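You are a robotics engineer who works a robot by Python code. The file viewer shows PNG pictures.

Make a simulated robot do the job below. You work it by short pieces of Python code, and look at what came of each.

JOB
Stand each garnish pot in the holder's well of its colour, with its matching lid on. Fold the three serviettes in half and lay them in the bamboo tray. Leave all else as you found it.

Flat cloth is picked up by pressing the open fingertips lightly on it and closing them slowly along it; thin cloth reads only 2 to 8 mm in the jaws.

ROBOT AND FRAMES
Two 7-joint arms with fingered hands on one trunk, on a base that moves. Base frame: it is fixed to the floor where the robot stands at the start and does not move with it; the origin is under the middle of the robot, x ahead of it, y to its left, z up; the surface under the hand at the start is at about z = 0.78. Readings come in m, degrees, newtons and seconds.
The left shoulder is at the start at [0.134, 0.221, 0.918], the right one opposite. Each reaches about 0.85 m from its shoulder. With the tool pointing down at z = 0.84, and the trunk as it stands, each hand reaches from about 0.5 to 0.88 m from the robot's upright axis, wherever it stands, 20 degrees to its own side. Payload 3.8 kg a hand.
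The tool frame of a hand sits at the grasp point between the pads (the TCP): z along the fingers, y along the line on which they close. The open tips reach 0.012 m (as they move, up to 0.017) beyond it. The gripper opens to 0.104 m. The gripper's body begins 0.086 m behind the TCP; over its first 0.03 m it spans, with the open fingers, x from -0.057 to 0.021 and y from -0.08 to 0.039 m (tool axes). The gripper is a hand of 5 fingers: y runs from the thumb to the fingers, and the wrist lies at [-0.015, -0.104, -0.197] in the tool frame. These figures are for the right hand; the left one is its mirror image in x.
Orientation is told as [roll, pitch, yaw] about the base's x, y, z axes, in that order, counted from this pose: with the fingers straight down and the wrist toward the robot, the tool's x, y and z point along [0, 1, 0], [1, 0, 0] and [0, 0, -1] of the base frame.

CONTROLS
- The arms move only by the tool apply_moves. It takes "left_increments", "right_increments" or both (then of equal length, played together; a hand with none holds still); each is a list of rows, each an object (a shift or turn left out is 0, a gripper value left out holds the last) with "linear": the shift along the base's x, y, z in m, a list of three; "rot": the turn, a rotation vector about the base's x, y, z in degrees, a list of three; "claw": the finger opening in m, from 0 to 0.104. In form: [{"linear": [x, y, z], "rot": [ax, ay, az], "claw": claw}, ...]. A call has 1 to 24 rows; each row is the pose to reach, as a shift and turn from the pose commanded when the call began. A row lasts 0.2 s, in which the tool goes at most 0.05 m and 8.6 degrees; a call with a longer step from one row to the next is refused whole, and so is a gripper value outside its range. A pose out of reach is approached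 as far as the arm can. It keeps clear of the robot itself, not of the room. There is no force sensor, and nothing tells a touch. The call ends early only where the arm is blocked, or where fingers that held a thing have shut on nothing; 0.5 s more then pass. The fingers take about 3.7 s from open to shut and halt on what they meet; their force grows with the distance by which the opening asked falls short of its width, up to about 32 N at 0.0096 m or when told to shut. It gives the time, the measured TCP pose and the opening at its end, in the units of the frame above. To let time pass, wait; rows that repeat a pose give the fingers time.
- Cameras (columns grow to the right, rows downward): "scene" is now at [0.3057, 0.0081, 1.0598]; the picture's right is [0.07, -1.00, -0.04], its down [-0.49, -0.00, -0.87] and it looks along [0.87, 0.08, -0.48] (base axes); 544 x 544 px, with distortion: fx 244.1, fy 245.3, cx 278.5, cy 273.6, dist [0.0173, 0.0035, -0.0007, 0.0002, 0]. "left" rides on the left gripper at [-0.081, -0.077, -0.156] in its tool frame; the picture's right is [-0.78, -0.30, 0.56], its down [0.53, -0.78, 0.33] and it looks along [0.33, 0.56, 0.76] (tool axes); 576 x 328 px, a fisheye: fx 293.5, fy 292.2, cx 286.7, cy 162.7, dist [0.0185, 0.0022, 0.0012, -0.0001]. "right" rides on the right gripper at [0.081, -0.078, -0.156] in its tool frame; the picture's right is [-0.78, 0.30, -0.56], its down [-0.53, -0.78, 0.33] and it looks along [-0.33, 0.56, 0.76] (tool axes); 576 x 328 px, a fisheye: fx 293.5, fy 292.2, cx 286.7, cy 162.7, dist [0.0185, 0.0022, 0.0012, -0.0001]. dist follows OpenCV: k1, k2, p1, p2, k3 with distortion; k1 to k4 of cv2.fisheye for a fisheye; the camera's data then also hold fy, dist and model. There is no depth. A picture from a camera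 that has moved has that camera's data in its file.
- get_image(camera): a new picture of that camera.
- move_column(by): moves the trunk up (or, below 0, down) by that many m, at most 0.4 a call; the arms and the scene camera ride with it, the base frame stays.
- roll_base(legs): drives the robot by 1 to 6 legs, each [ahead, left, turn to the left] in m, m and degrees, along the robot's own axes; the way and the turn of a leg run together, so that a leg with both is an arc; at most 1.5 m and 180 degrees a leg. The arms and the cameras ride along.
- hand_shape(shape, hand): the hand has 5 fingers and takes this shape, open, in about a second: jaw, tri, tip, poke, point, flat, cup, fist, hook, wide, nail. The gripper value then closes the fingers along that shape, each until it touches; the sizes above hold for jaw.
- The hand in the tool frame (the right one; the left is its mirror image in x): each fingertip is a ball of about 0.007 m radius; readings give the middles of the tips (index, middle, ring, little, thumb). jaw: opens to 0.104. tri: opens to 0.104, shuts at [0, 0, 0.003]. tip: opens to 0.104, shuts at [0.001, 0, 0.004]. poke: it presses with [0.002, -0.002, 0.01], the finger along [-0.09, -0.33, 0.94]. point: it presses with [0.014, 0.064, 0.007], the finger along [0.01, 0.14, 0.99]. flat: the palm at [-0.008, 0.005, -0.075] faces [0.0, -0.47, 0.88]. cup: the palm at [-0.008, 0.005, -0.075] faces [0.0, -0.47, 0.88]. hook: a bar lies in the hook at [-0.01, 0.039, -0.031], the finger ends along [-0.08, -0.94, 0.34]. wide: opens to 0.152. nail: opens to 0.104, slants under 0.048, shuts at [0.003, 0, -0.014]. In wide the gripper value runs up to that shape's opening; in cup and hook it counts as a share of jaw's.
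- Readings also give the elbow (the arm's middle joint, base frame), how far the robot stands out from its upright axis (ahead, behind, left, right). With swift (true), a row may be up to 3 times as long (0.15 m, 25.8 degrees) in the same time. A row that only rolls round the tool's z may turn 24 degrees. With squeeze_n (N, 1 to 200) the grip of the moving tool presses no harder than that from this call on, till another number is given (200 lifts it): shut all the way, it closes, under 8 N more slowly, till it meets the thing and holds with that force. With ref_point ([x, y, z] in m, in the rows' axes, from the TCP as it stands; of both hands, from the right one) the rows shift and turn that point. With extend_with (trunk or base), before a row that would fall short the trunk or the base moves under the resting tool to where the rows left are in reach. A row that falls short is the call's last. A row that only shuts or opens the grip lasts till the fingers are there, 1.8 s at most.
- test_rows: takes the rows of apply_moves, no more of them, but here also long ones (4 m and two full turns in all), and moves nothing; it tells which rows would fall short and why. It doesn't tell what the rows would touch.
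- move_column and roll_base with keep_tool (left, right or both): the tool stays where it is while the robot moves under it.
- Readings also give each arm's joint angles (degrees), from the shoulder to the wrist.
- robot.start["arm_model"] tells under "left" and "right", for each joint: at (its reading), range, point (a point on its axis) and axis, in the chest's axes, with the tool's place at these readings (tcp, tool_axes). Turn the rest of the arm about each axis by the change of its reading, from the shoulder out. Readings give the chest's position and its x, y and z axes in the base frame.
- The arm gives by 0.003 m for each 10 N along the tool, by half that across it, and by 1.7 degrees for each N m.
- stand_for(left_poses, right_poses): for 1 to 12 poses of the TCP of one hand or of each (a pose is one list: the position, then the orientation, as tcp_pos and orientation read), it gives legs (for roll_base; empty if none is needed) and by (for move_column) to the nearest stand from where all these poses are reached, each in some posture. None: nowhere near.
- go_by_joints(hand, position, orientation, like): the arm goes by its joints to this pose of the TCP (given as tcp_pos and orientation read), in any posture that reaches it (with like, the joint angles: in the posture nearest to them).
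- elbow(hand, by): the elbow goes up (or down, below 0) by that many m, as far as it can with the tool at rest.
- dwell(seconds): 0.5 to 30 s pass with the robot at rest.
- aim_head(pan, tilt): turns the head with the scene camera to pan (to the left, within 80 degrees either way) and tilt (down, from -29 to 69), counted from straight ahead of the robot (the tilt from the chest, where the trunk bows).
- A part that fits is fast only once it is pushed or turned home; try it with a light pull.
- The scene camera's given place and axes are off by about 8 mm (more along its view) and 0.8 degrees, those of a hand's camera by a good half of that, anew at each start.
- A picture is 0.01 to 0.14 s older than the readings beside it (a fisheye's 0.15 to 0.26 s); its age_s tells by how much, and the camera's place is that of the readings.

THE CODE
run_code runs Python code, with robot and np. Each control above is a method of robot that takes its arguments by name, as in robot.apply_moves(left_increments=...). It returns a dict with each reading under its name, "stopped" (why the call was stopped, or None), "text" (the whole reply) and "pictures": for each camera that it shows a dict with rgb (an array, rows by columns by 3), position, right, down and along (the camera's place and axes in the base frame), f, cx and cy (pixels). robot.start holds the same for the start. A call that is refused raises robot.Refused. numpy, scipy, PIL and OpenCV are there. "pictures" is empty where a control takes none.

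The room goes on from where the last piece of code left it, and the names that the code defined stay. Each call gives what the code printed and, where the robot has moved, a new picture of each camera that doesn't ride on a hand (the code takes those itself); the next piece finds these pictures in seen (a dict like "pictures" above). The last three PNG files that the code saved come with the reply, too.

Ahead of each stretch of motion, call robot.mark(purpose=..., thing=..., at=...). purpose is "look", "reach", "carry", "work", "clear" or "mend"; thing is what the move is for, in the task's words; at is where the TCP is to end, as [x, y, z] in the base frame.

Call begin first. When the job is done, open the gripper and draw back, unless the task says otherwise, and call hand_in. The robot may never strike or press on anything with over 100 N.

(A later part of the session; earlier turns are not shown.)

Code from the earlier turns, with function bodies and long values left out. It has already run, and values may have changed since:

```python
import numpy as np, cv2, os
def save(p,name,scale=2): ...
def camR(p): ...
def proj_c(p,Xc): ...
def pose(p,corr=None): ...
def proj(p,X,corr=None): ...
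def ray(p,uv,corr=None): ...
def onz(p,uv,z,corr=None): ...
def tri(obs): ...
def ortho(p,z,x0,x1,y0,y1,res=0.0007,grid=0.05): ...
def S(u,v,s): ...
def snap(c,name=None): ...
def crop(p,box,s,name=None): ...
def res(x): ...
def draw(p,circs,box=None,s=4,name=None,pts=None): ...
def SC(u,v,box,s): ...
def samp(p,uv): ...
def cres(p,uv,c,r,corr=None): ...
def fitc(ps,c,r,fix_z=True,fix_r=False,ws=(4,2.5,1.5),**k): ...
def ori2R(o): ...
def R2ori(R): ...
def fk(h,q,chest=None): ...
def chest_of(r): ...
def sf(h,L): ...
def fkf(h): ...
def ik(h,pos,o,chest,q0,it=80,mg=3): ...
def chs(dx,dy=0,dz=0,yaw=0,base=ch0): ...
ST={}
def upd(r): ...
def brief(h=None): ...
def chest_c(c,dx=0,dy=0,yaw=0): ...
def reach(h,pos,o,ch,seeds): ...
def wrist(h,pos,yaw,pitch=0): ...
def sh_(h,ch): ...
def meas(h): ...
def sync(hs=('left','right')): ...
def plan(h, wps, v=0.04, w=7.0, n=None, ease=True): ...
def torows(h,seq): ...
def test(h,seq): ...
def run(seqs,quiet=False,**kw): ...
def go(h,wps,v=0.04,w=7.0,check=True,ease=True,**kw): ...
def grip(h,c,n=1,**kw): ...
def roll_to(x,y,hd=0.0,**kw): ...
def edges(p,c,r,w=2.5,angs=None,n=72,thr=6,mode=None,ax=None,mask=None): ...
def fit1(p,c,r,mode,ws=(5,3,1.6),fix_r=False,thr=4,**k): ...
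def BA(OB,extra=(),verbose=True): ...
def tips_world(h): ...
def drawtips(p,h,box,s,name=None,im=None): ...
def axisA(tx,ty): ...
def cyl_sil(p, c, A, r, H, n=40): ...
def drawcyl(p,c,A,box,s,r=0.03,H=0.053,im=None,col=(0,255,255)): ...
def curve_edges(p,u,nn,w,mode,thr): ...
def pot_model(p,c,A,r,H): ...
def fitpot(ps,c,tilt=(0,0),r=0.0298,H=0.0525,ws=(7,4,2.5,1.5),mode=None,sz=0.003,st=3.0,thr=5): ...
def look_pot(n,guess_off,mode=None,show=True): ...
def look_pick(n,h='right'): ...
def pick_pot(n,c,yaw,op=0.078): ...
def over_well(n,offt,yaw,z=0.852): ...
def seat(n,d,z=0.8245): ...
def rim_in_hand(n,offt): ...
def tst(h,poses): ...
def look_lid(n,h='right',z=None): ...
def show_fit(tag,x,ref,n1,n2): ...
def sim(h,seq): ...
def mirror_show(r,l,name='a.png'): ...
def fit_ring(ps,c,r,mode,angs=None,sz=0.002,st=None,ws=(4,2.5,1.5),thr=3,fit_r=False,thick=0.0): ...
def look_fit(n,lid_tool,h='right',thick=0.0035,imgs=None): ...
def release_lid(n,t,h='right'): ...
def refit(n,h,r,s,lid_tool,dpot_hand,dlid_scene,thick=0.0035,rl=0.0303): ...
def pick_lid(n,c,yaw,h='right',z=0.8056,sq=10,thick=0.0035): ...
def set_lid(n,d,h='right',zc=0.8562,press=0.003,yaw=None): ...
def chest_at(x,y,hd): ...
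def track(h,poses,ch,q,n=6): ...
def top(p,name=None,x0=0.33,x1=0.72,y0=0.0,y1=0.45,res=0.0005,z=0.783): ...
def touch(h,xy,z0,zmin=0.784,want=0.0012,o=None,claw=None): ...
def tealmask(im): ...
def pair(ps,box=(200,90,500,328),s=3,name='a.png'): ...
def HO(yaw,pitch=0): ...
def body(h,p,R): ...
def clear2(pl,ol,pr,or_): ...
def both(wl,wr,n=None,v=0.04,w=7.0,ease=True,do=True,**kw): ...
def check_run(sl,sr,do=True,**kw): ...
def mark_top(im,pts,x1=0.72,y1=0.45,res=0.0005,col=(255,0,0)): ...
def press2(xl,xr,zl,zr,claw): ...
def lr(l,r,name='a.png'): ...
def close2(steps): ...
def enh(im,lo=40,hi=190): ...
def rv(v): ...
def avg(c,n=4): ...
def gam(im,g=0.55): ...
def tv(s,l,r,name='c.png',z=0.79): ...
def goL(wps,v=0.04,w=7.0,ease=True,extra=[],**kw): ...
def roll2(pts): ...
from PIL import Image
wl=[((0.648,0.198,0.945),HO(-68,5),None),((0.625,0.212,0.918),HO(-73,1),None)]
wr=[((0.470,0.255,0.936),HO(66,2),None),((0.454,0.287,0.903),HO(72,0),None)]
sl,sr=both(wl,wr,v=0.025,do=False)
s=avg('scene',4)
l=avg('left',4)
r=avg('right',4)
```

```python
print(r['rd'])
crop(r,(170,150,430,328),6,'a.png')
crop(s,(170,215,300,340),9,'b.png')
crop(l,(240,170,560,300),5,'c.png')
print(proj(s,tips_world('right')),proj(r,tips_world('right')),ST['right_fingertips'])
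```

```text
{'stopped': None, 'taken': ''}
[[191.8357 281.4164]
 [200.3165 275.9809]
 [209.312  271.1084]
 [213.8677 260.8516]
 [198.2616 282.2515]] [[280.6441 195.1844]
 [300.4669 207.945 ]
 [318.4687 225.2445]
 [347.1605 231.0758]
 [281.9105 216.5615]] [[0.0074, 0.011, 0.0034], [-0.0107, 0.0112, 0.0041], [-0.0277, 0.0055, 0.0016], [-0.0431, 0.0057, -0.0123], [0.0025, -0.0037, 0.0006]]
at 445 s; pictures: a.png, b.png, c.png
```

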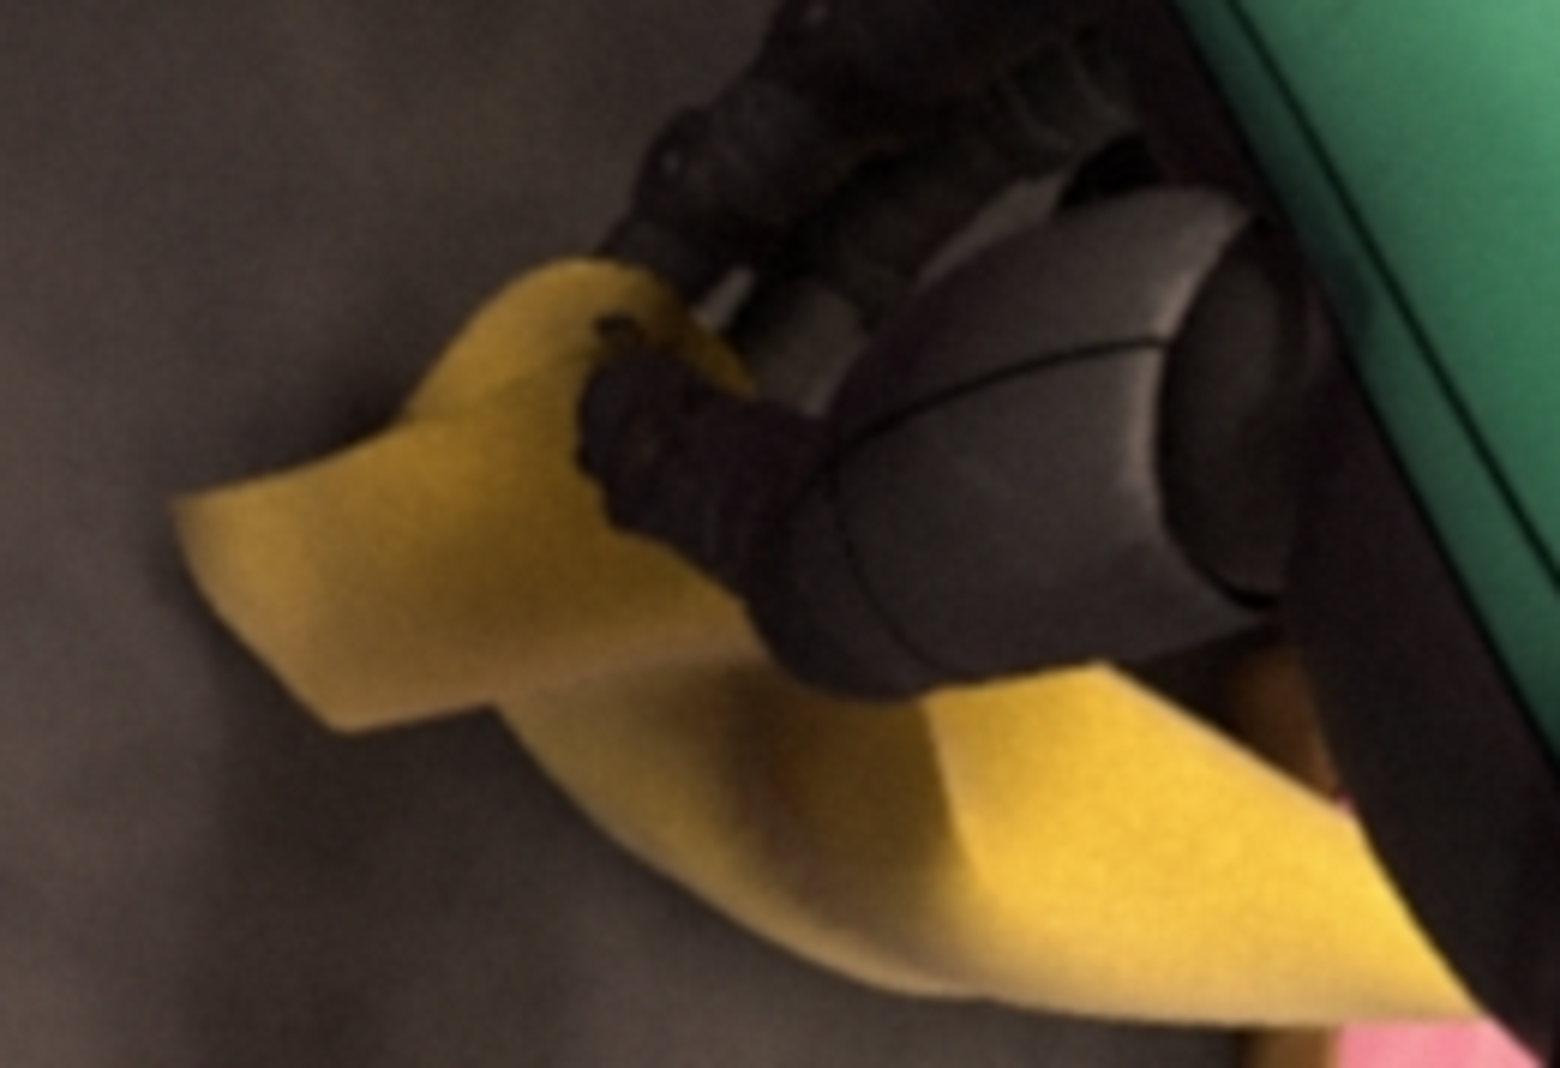

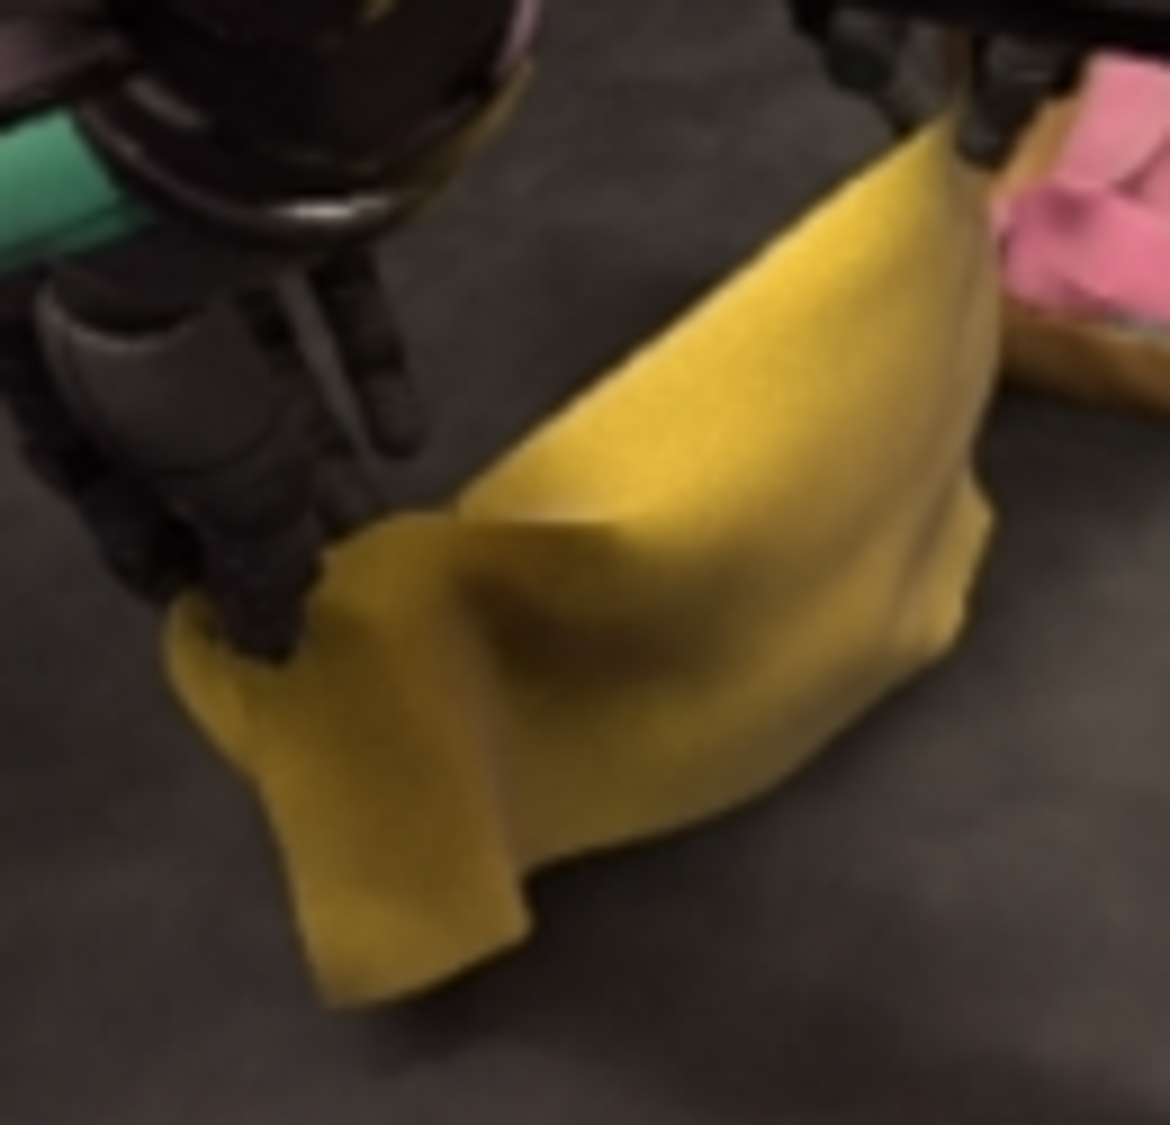

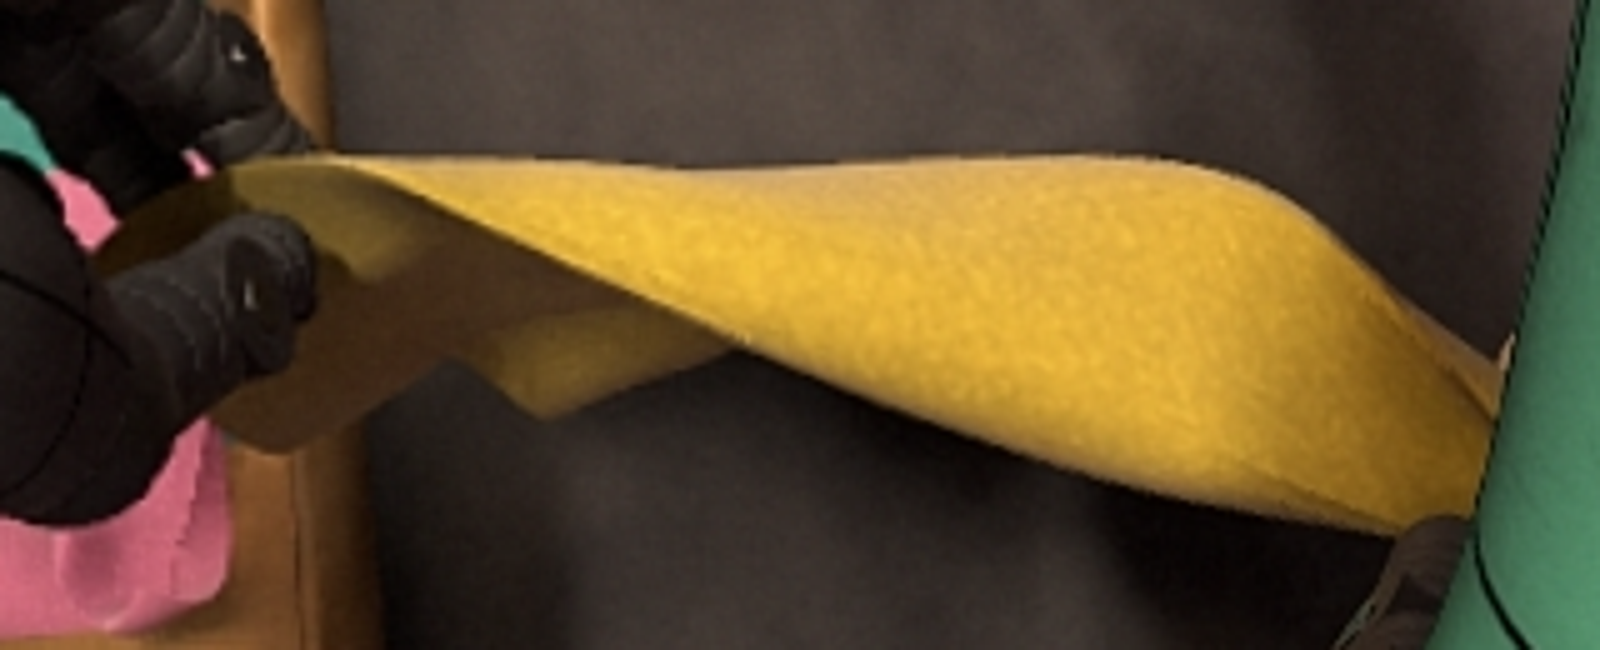

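```python
print(tri([(s,np.array([207.2,326.7])),(r,np.array([199.2,234.2]))]))
print(tri([(s,np.array([228.7,318.9])),(r,np.array([227.5,271.7]))]))
print(tri([(s,np.array([170+255/9,215+780/9])),(r,np.array([170+410/6,150+420/6]))]))
print(onz(s,np.array([170+950/9,215+650/9]),0.785),onz(s,np.array([170+990/9,215+515/9]),0.785),onz(l,np.array([240+545/5,170+415/5]),0.785))
print(tri([(s,np.array([170+990/9,215+515/9])),(l,np.array([240+545/5,170+415/5]))]))
print(tri([(s,np.array([170+950/9,215+650/9])),(l,np.array([240+545/5,170+415/5]))]))
```

```text
(array([0.4265, 0.2825, 0.8046]), [[0.2, -0.2], [-0.5, -0.3]])
(array([0.4574, 0.2525, 0.8042]), [[0.1, -0.2], [-0.4, -0.1]])
(array([0.4359, 0.2867, 0.8671]), [[0.2, -0.2], [-0.6, -0.2]])
[0.5828 0.2094 0.785 ] [0.6328 0.2202 0.785 ] [0.6409 0.2208 0.785 ]
(array([0.6406, 0.2218, 0.78  ]), [[0.9, -0.7], [2.2, 1.3]])
(array([0.6407, 0.2252, 0.7414]), [[5.5, -5.0], [14.9, 6.7]])
at 445 s; pictures: none, as the robot has not moved
```

```python
robot.mark(purpose='mend',thing='yellow serviette',at=[0.625,0.21,0.935])
wl=[((0.625,0.210,0.936),HO(-73,1),None)]
wr=[((0.459,0.287,0.932),HO(72,0),None)]
both(wl,wr,n=3)
s=avg('scene',3); l=avg('left',3); r=avg('right',3)
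crop(s,(160,200,310,345),8,'a.png')
Image.fromarray(np.hstack([l['rgb'],r['rgb']])).resize((1728,492),Image.LANCZOS).save('b.png')
```

```text
rows 3 hand gap, shelf gap [0.002 0.223] elbow y 0.419 ['every row is in reach']
Traceback (most recent call last):
  File "code165", line 4, in <module>
    both(wl,wr,n=3)
    ~~~~^^^^^^^^^^^
  File "code77", line 10, in both
    return check_run(sl,sr,do,**kw)
  File "code77", line 17, in check_run
    assert ok
           ^^
AssertionError
at 445 s; pictures: scene
```

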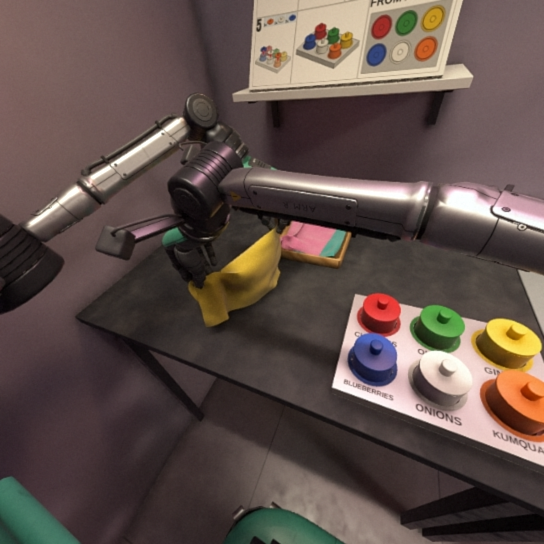

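```python
for yl in(-62,-68,-73,-80):
  for yr in(60,66,72,80):
    print(yl,yr,clear2((0.627,0.210,0.936),HO(yl,1),(0.456,0.283,0.930),HO(yr,0)),clear2((0.631,0.25,0.88),HO(yl,1),(0.445,0.25,0.89),HO(yr,0)))
```

```text
-62 60 (np.float64(0.004), np.float64(0.22)) (np.float64(0.027), np.float64(0.237))
-62 66 (np.float64(-0.001), np.float64(0.22)) (np.float64(0.025), np.float64(0.237))
-62 72 (np.float64(-0.006), np.float64(0.22)) (np.float64(0.022), np.float64(0.237))
-62 80 (np.float64(-0.012), np.float64(0.22)) (np.float64(0.019), np.float64(0.237))
-68 60 (np.float64(0.007), np.float64(0.221)) (np.float64(0.035), np.float64(0.238))
-68 66 (np.float64(0.005), np.float64(0.221)) (np.float64(0.032), np.float64(0.238))
-68 72 (np.float64(0.003), np.float64(0.221)) (np.float64(0.029), np.float64(0.238))
-68 80 (np.float64(-0.003), np.float64(0.221)) (np.float64(0.026), np.float64(0.238))
-73 60 (np.float64(0.011), np.float64(0.221)) (np.float64(0.042), np.float64(0.229))
-73 66 (np.float64(0.009), np.float64(0.221)) (np.float64(0.039), np.float64(0.229))
-73 72 (np.float64(0.007), np.float64(0.221)) (np.float64(0.036), np.float64(0.229))
-73 80 (np.float64(0.005), np.float64(0.221)) (np.float64(0.033), np.float64(0.229))
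-80 60 (np.float64(0.019), np.float64(0.22)) (np.float64(0.053), np.float64(0.216))
-80 66 (np.float64(0.017), np.float64(0.22)) (np.float64(0.05), np.float64(0.216))
-80 72 (np.float64(0.014), np.float64(0.22)) (np.float64(0.046), np.float64(0.216))
-80 80 (np.float64(0.011), np.float64(0.22)) (np.float64(0.043), np.float64(0.216))
at 445 s; pictures: none, as the robot has not moved
```

```python
robot.mark(purpose='mend',thing='yellow serviette',at=[0.626,0.211,0.936])
wl=[((0.626,0.211,0.936),HO(-80,1),None)]
wr=[((0.456,0.284,0.931),HO(71,0),None)]
both(wl,wr,n=3)
s=avg('scene',3); l=avg('left',3); r=avg('right',3)
crop(s,(160,200,310,345),8,'a.png')
Image.fromarray(np.hstack([l['rgb'],r['rgb']])).resize((1728,492),Image.LANCZOS).save('b.png')
```

```text
rows 3 hand gap, shelf gap [0.013 0.221] elbow y 0.417 ['every row is in reach']
left [0.6263, 0.2112, 0.9356] [0.0, -1.2, -80.1] w 0.0068 err mm [ 0.3  0.2 -0.4] q [92.4, 54.2, -61.9, 77.6, 111.5, -86.0, -56.1] elb [0.316, 0.402, 1.042] trunk -0.153 t 445.7
right [0.4574, 0.2852, 0.9305] [0.3, 0.1, 71.2] w 0.0044 err mm [ 1.4  1.2 -0.5] q [111.6, -18.0, -86.6, 68.3, -94.0, 58.1, -161.8] elb [0.39, -0.143, 1.104] trunk -0.153 t 445.7
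at 446 s; pictures: scene, a.png, b.png
```

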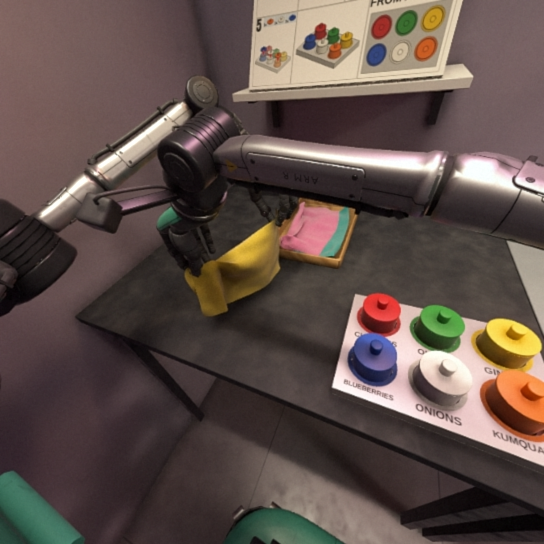

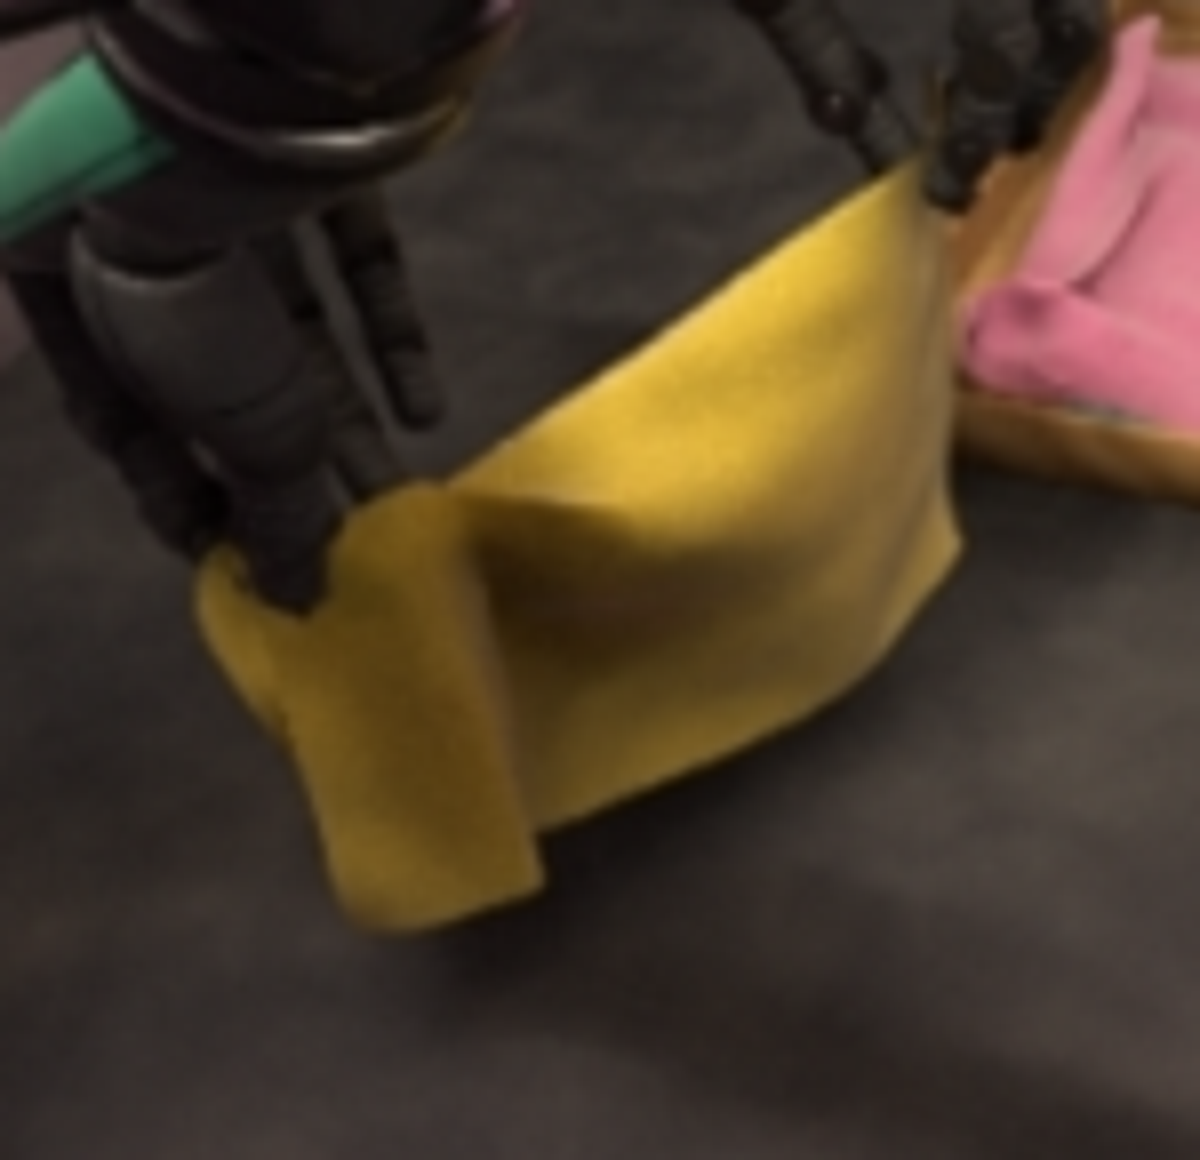

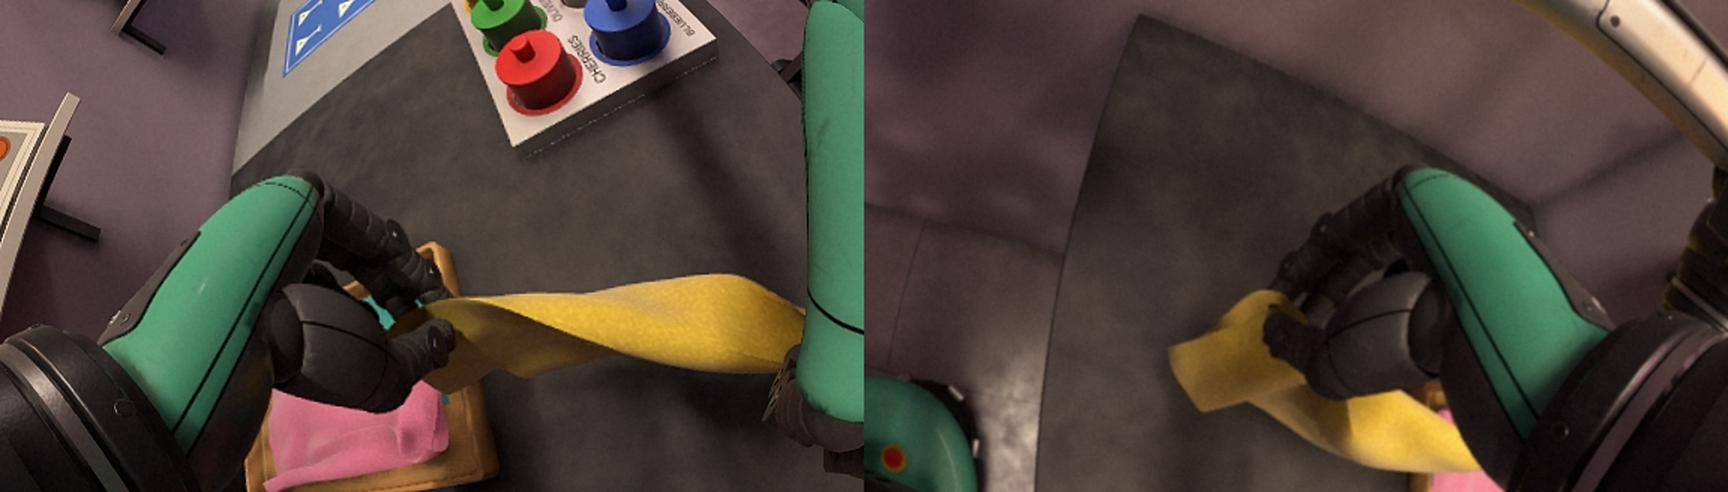

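```python
robot.mark(purpose='mend',thing='yellow serviette',at=[0.63,0.265,0.872])
wl=[((0.629,0.235,0.912),HO(-78,1),None),((0.630,0.268,0.872),HO(-75,1),None)]
wr=[((0.448,0.262,0.910),HO(72,0),None),((0.447,0.236,0.880),HO(75,0),None)]
both(wl,wr,n=7)
s=avg('scene',3); l=avg('left',3); r=avg('right',3)
crop(s,(160,200,330,360),7,'a.png')
Image.fromarray(np.hstack([l['rgb'],r['rgb']])).resize((1728,492),Image.LANCZOS).save('b.png')
```

```text
rows 7 hand gap, shelf gap [0.017 0.221] elbow y 0.423 ['every row is in reach']
left [0.6309, 0.2687, 0.8715] [0.2, -1.0, -75.1] w 0.0068 err mm [ 0.9  0.7 -0.5] q [86.1, 59.3, -63.4, 74.6, 111.9, -80.2, -63.1] elb [0.293, 0.4181, 1.0259] trunk -0.153 t 448.2
right [0.4479, 0.2377, 0.8789] [-0.3, 0.2, 75.0] w 0.0044 err mm [ 0.9  1.7 -1.1] q [107.5, -7.4, -91.5, 83.5, -98.0, 53.4, -160.3] elb [0.4091, -0.1949, 1.0842] trunk -0.153 t 448.2
at 451 s; pictures: scene, a.png, b.png
```

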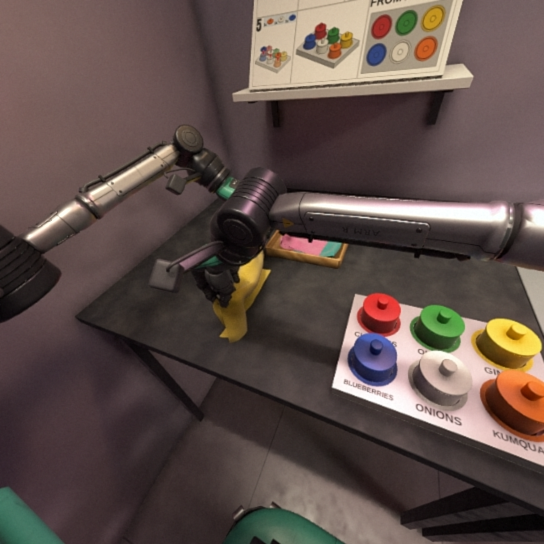

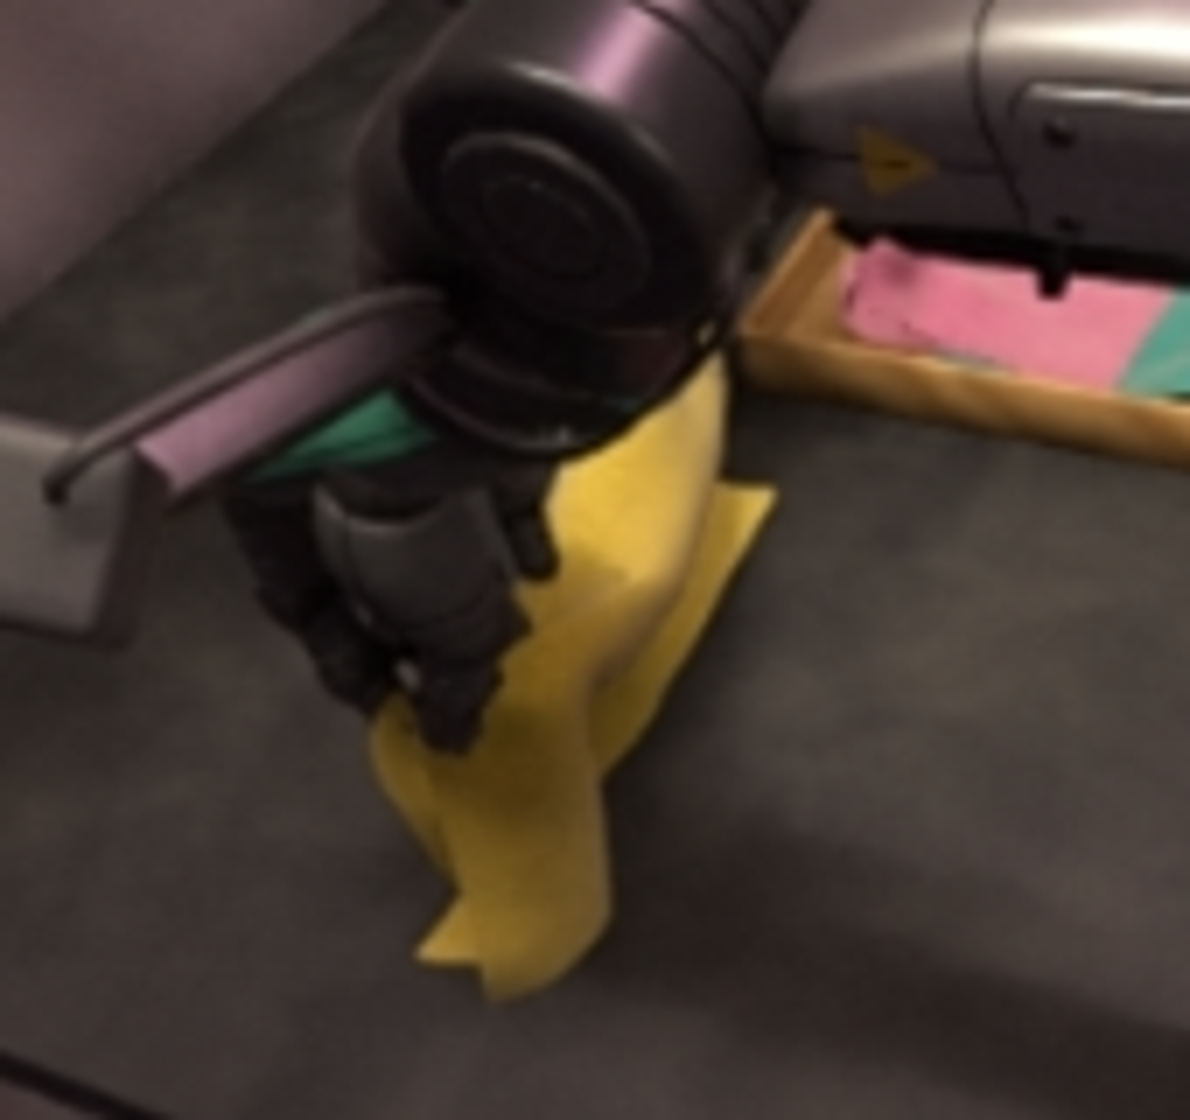

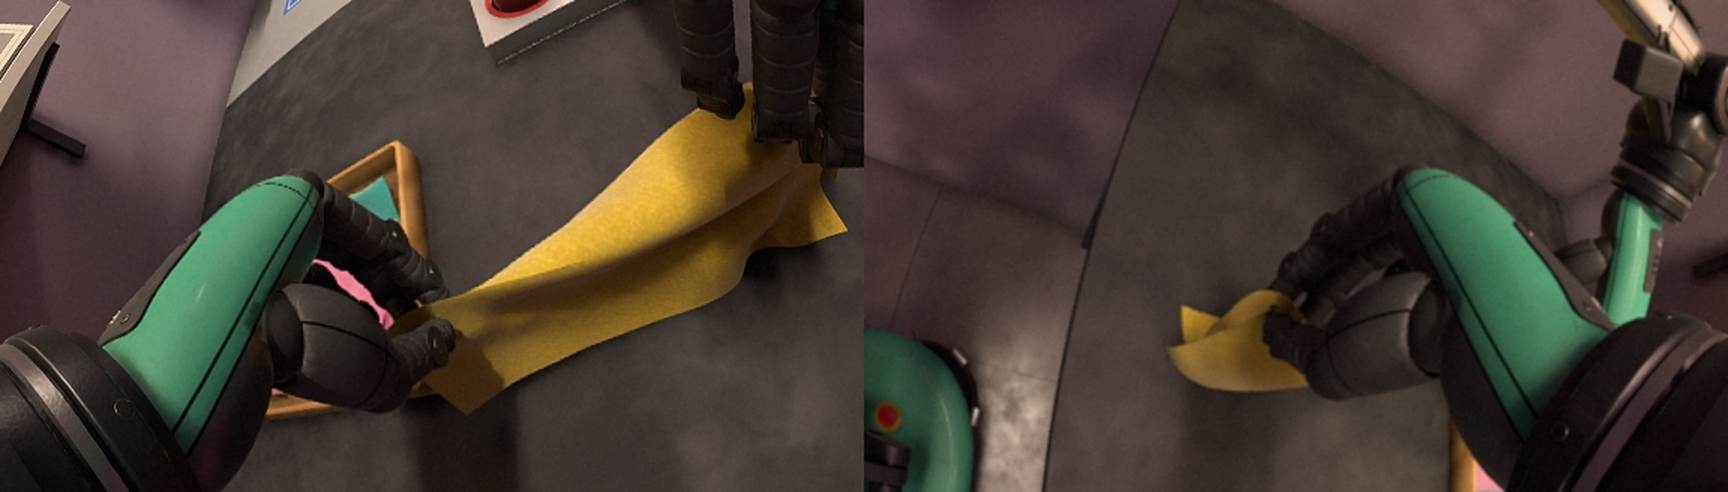

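```python
S=lambda u,v:np.array([160+u/7,200+v/7]); Rr=lambda u,v:np.array([(u-864)/1.5,v/1.5]); Ll=lambda u,v:np.array([u/1.5,v/1.5])
print('NL',tri([(s,S(415,958)),(r,Rr(1182,305)),(l,Ll(847,231))]))
print('NR',tri([(s,S(492,998)),(r,Rr(1169,349))]))
print('FR',onz(s,S(778,488),0.785),'mid right',onz(s,S(605,780),0.785))
print('FL ray',[onz(l,Ll(468,414),z).round(3) for z in(0.785,0.80,0.815)])
print('left edge',[onz(l,Ll(*q),0.785).round(3) for q in((600,340),(735,290),(750,255))])
```

```text
NL (array([0.4264, 0.2595, 0.7828]), [[0.6, -0.5], [-0.3, 1.0], [2.1, 1.2]])
NR (array([0.4225, 0.2316, 0.7835]), [[0.3, -0.3], [-0.7, -0.5]])
FR [0.6341 0.2451 0.785 ] mid right [0.4975 0.2388 0.785 ]
FL ray [array([0.668, 0.299, 0.785]), array([0.659, 0.3  , 0.8  ]), array([0.651, 0.302, 0.815])]
left edge [array([0.58 , 0.272, 0.785]), array([0.501, 0.267, 0.785]), array([0.487, 0.252, 0.785])]
at 451 s; pictures: none, as the robot has not moved
```

```python
robot.mark(purpose='mend',thing='yellow serviette',at=[0.631,0.258,0.84])
wl=[((0.631,0.272,0.858),HO(-75,1),None),((0.631,0.258,0.84),HO(-75,1),None)]
wr=[((0.446,0.262,0.868),HO(76,0),None),((0.446,0.266,0.848),HO(76,0),None)]
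both(wl,wr,n=6)
s=avg('scene',3); l=avg('left',3); r=avg('right',3)
crop(s,(160,200,330,360),7,'a.png')
Image.fromarray(np.hstack([l['rgb'],r['rgb']])).resize((1728,492),Image.LANCZOS).save('b.png')
```

```text
rows 6 hand gap, shelf gap [0.034 0.227] elbow y 0.423 ['every row is in reach']
left [0.632, 0.2586, 0.8395] [0.1, -1.0, -75.1] w 0.0068 err mm [ 1.   0.6 -0.5] q [82.5, 58.5, -63.7, 75.1, 111.1, -76.7, -64.1] elb [0.2931, 0.416, 1.015] trunk -0.153 t 453.6
right [0.4471, 0.2678, 0.8473] [-0.1, 0.1, 75.8] w 0.0044 err mm [ 1.1  1.8 -0.7] q [104.2, -13.7, -93.8, 75.6, -99.0, 50.6, -162.8] elb [0.4, -0.1641, 1.0661] trunk -0.153 t 453.6
at 454 s; pictures: scene, a.png, b.png
```

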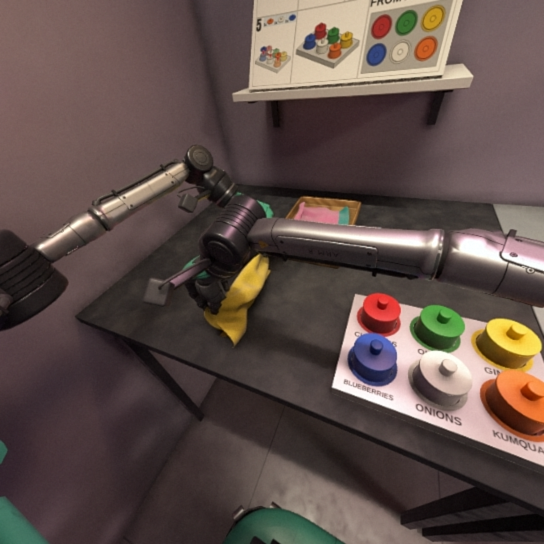

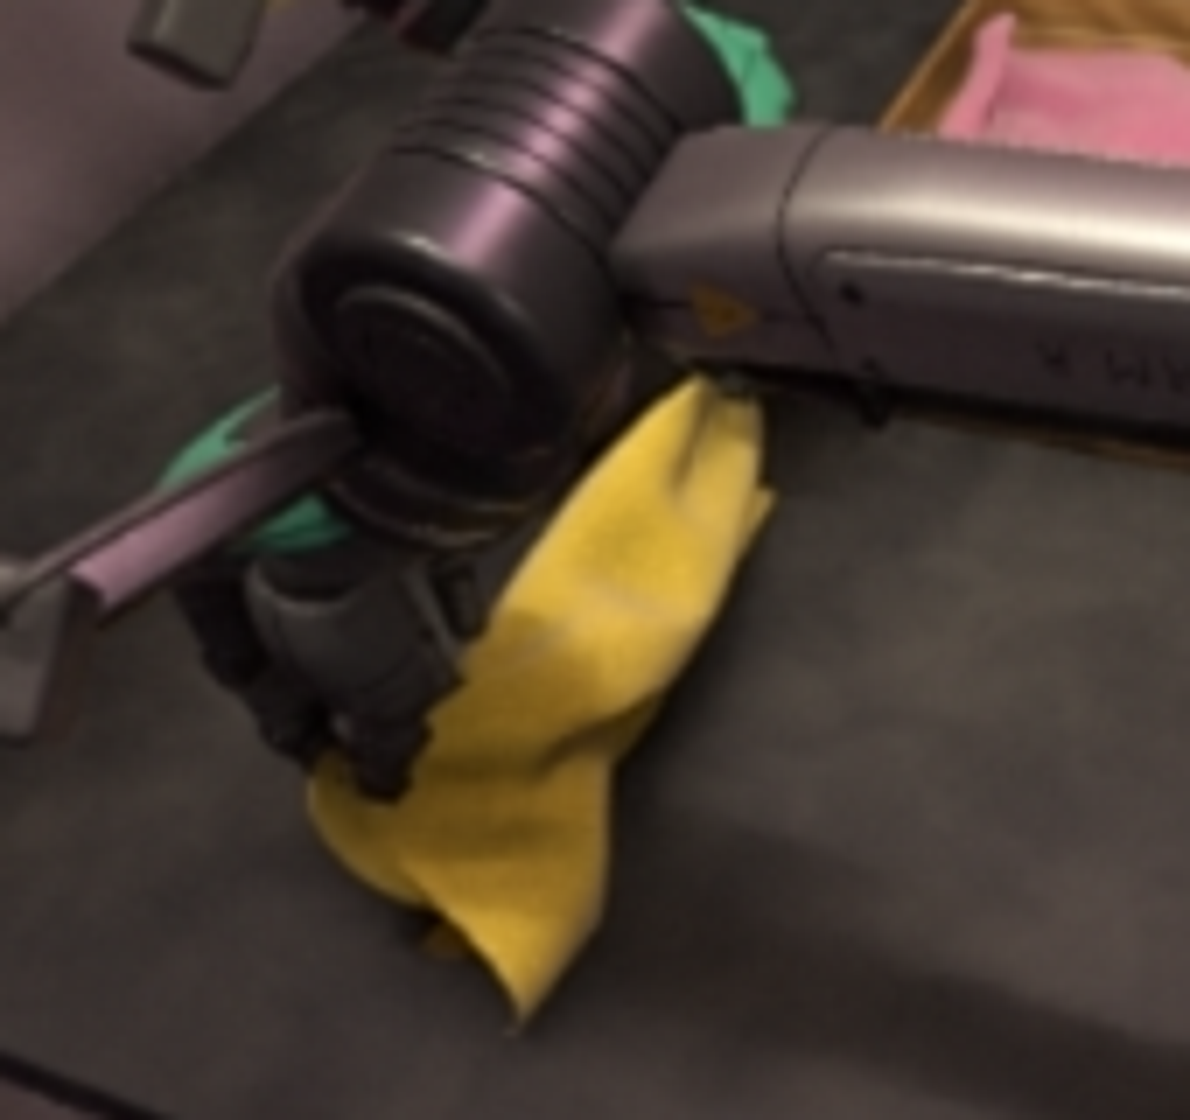

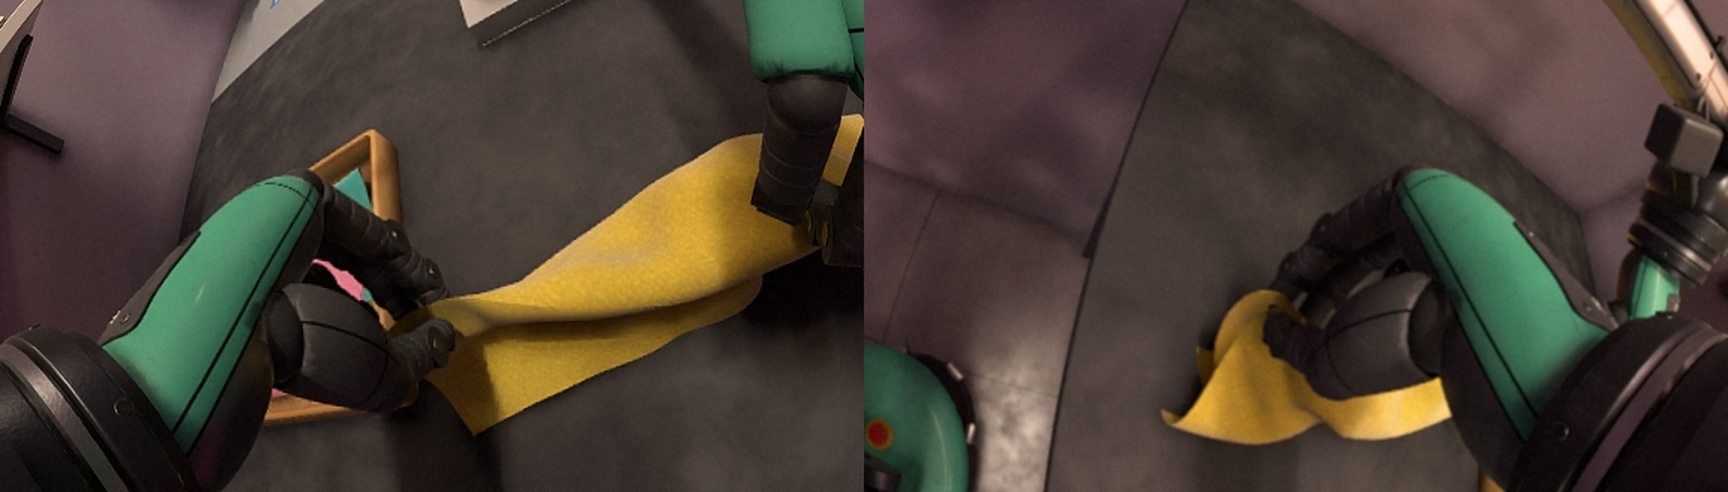

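```python
robot.mark(purpose='mend',thing='yellow serviette',at=[0.631,0.228,0.818])
wl=[((0.631,0.242,0.830),HO(-75,1),None),((0.631,0.228,0.818),HO(-75,1),None)]
wr=[((0.446,0.246,0.836),HO(76,0),None),((0.446,0.224,0.822),HO(76,0),None)]
both(wl,wr,n=5)
s=avg('scene',3); l=avg('left',3); r=avg('right',3)
crop(s,(160,200,330,360),7,'a.png')
Image.fromarray(np.hstack([l['rgb'],r['rgb']])).resize((1728,492),Image.LANCZOS).save('b.png')
```

```text
rows 5 hand gap, shelf gap [0.035 0.231] elbow y 0.42 ['every row is in reach']
left [0.6317, 0.2282, 0.8179] [0.1, -1.0, -75.1] w 0.0068 err mm [ 0.7  0.2 -0.1] q [81.9, 57.2, -66.9, 77.9, 110.5, -71.8, -61.7] elb [0.297, 0.411, 1.01] trunk -0.153 t 455.1
right [0.4464, 0.225, 0.8215] [-0.1, 0.0, 75.8] w 0.0044 err mm [ 0.4  1.  -0.5] q [99.7, -4.9, -94.0, 86.0, -105.7, 50.7, -160.2] elb [0.4109, -0.2071, 1.0443] trunk -0.153 t 455.1
at 456 s; pictures: scene, a.png, b.png
```

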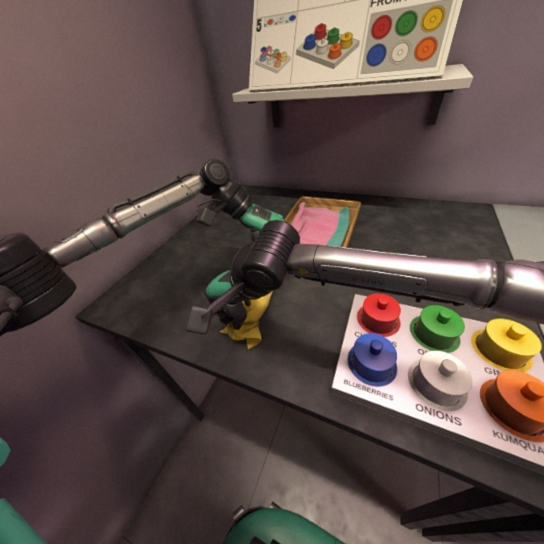

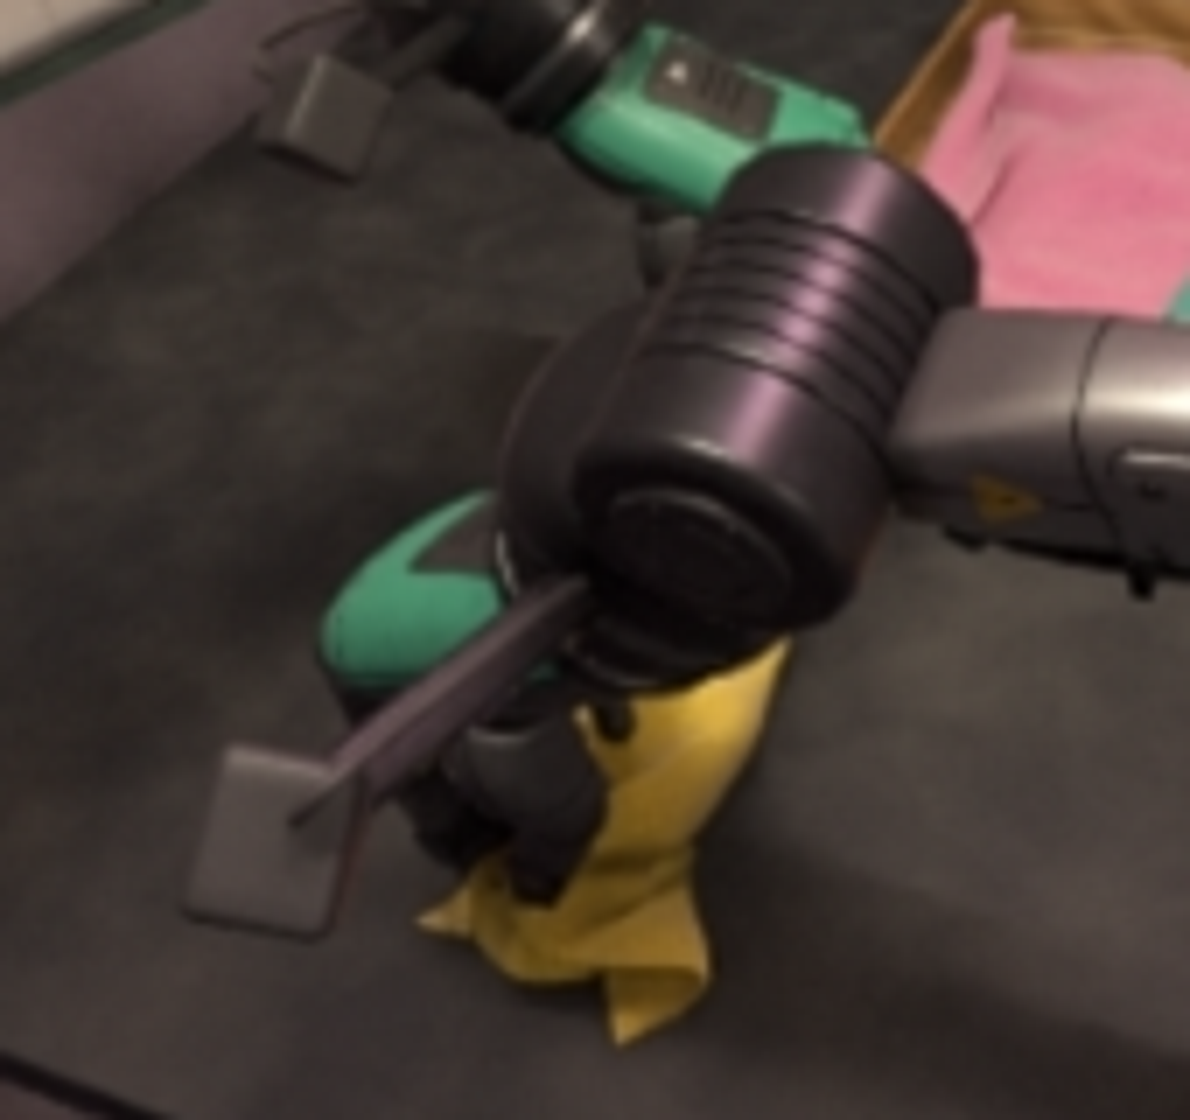

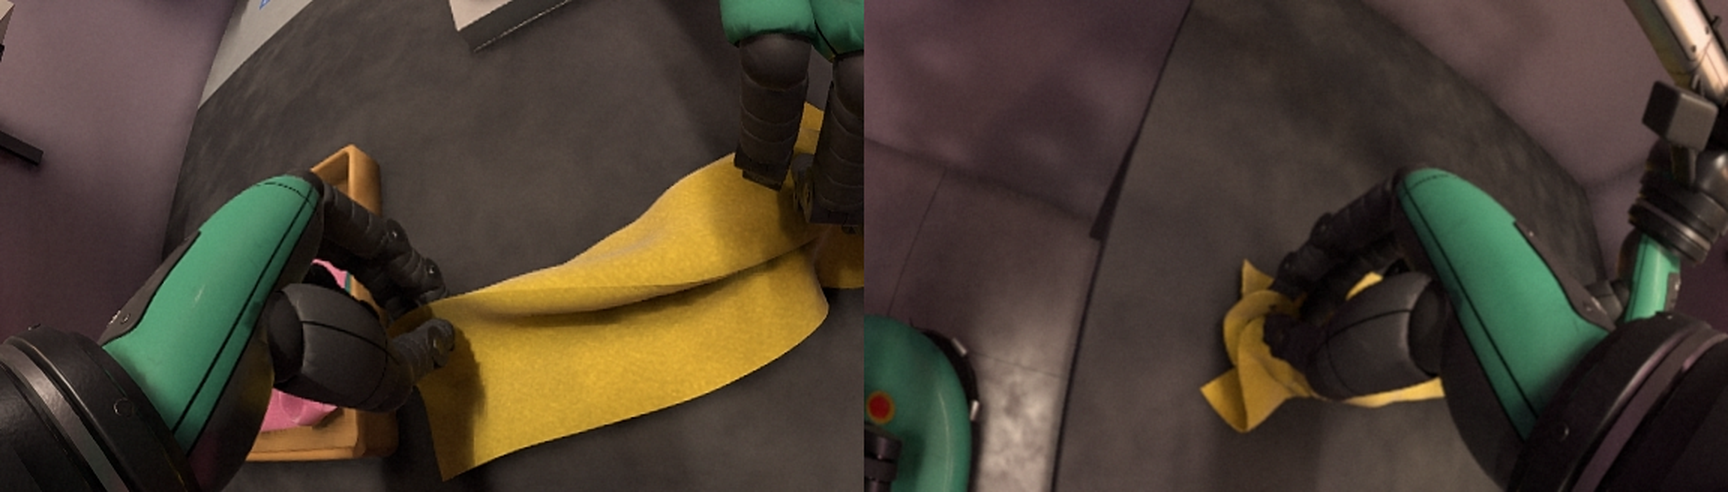

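```python
Image.fromarray(np.hstack([top(l,z=0.780,y0=0.1,y1=0.42),top(r,z=0.783,y0=0.1,y1=0.42),top(s,z=0.785,y0=0.1,y1=0.42)])).save('a.png')
print([onz(l,Ll(*q),0.780).round(3) for q in((445,480),(600,425),(750,372),(828,310),(860,287))])
```

```text
[array([0.657, 0.296, 0.78 ]), array([0.577, 0.279, 0.78 ]), array([0.512, 0.273, 0.78 ]), array([0.472, 0.26 , 0.78 ]), array([0.455, 0.256, 0.78 ])]
at 456 s; pictures: a.png
```

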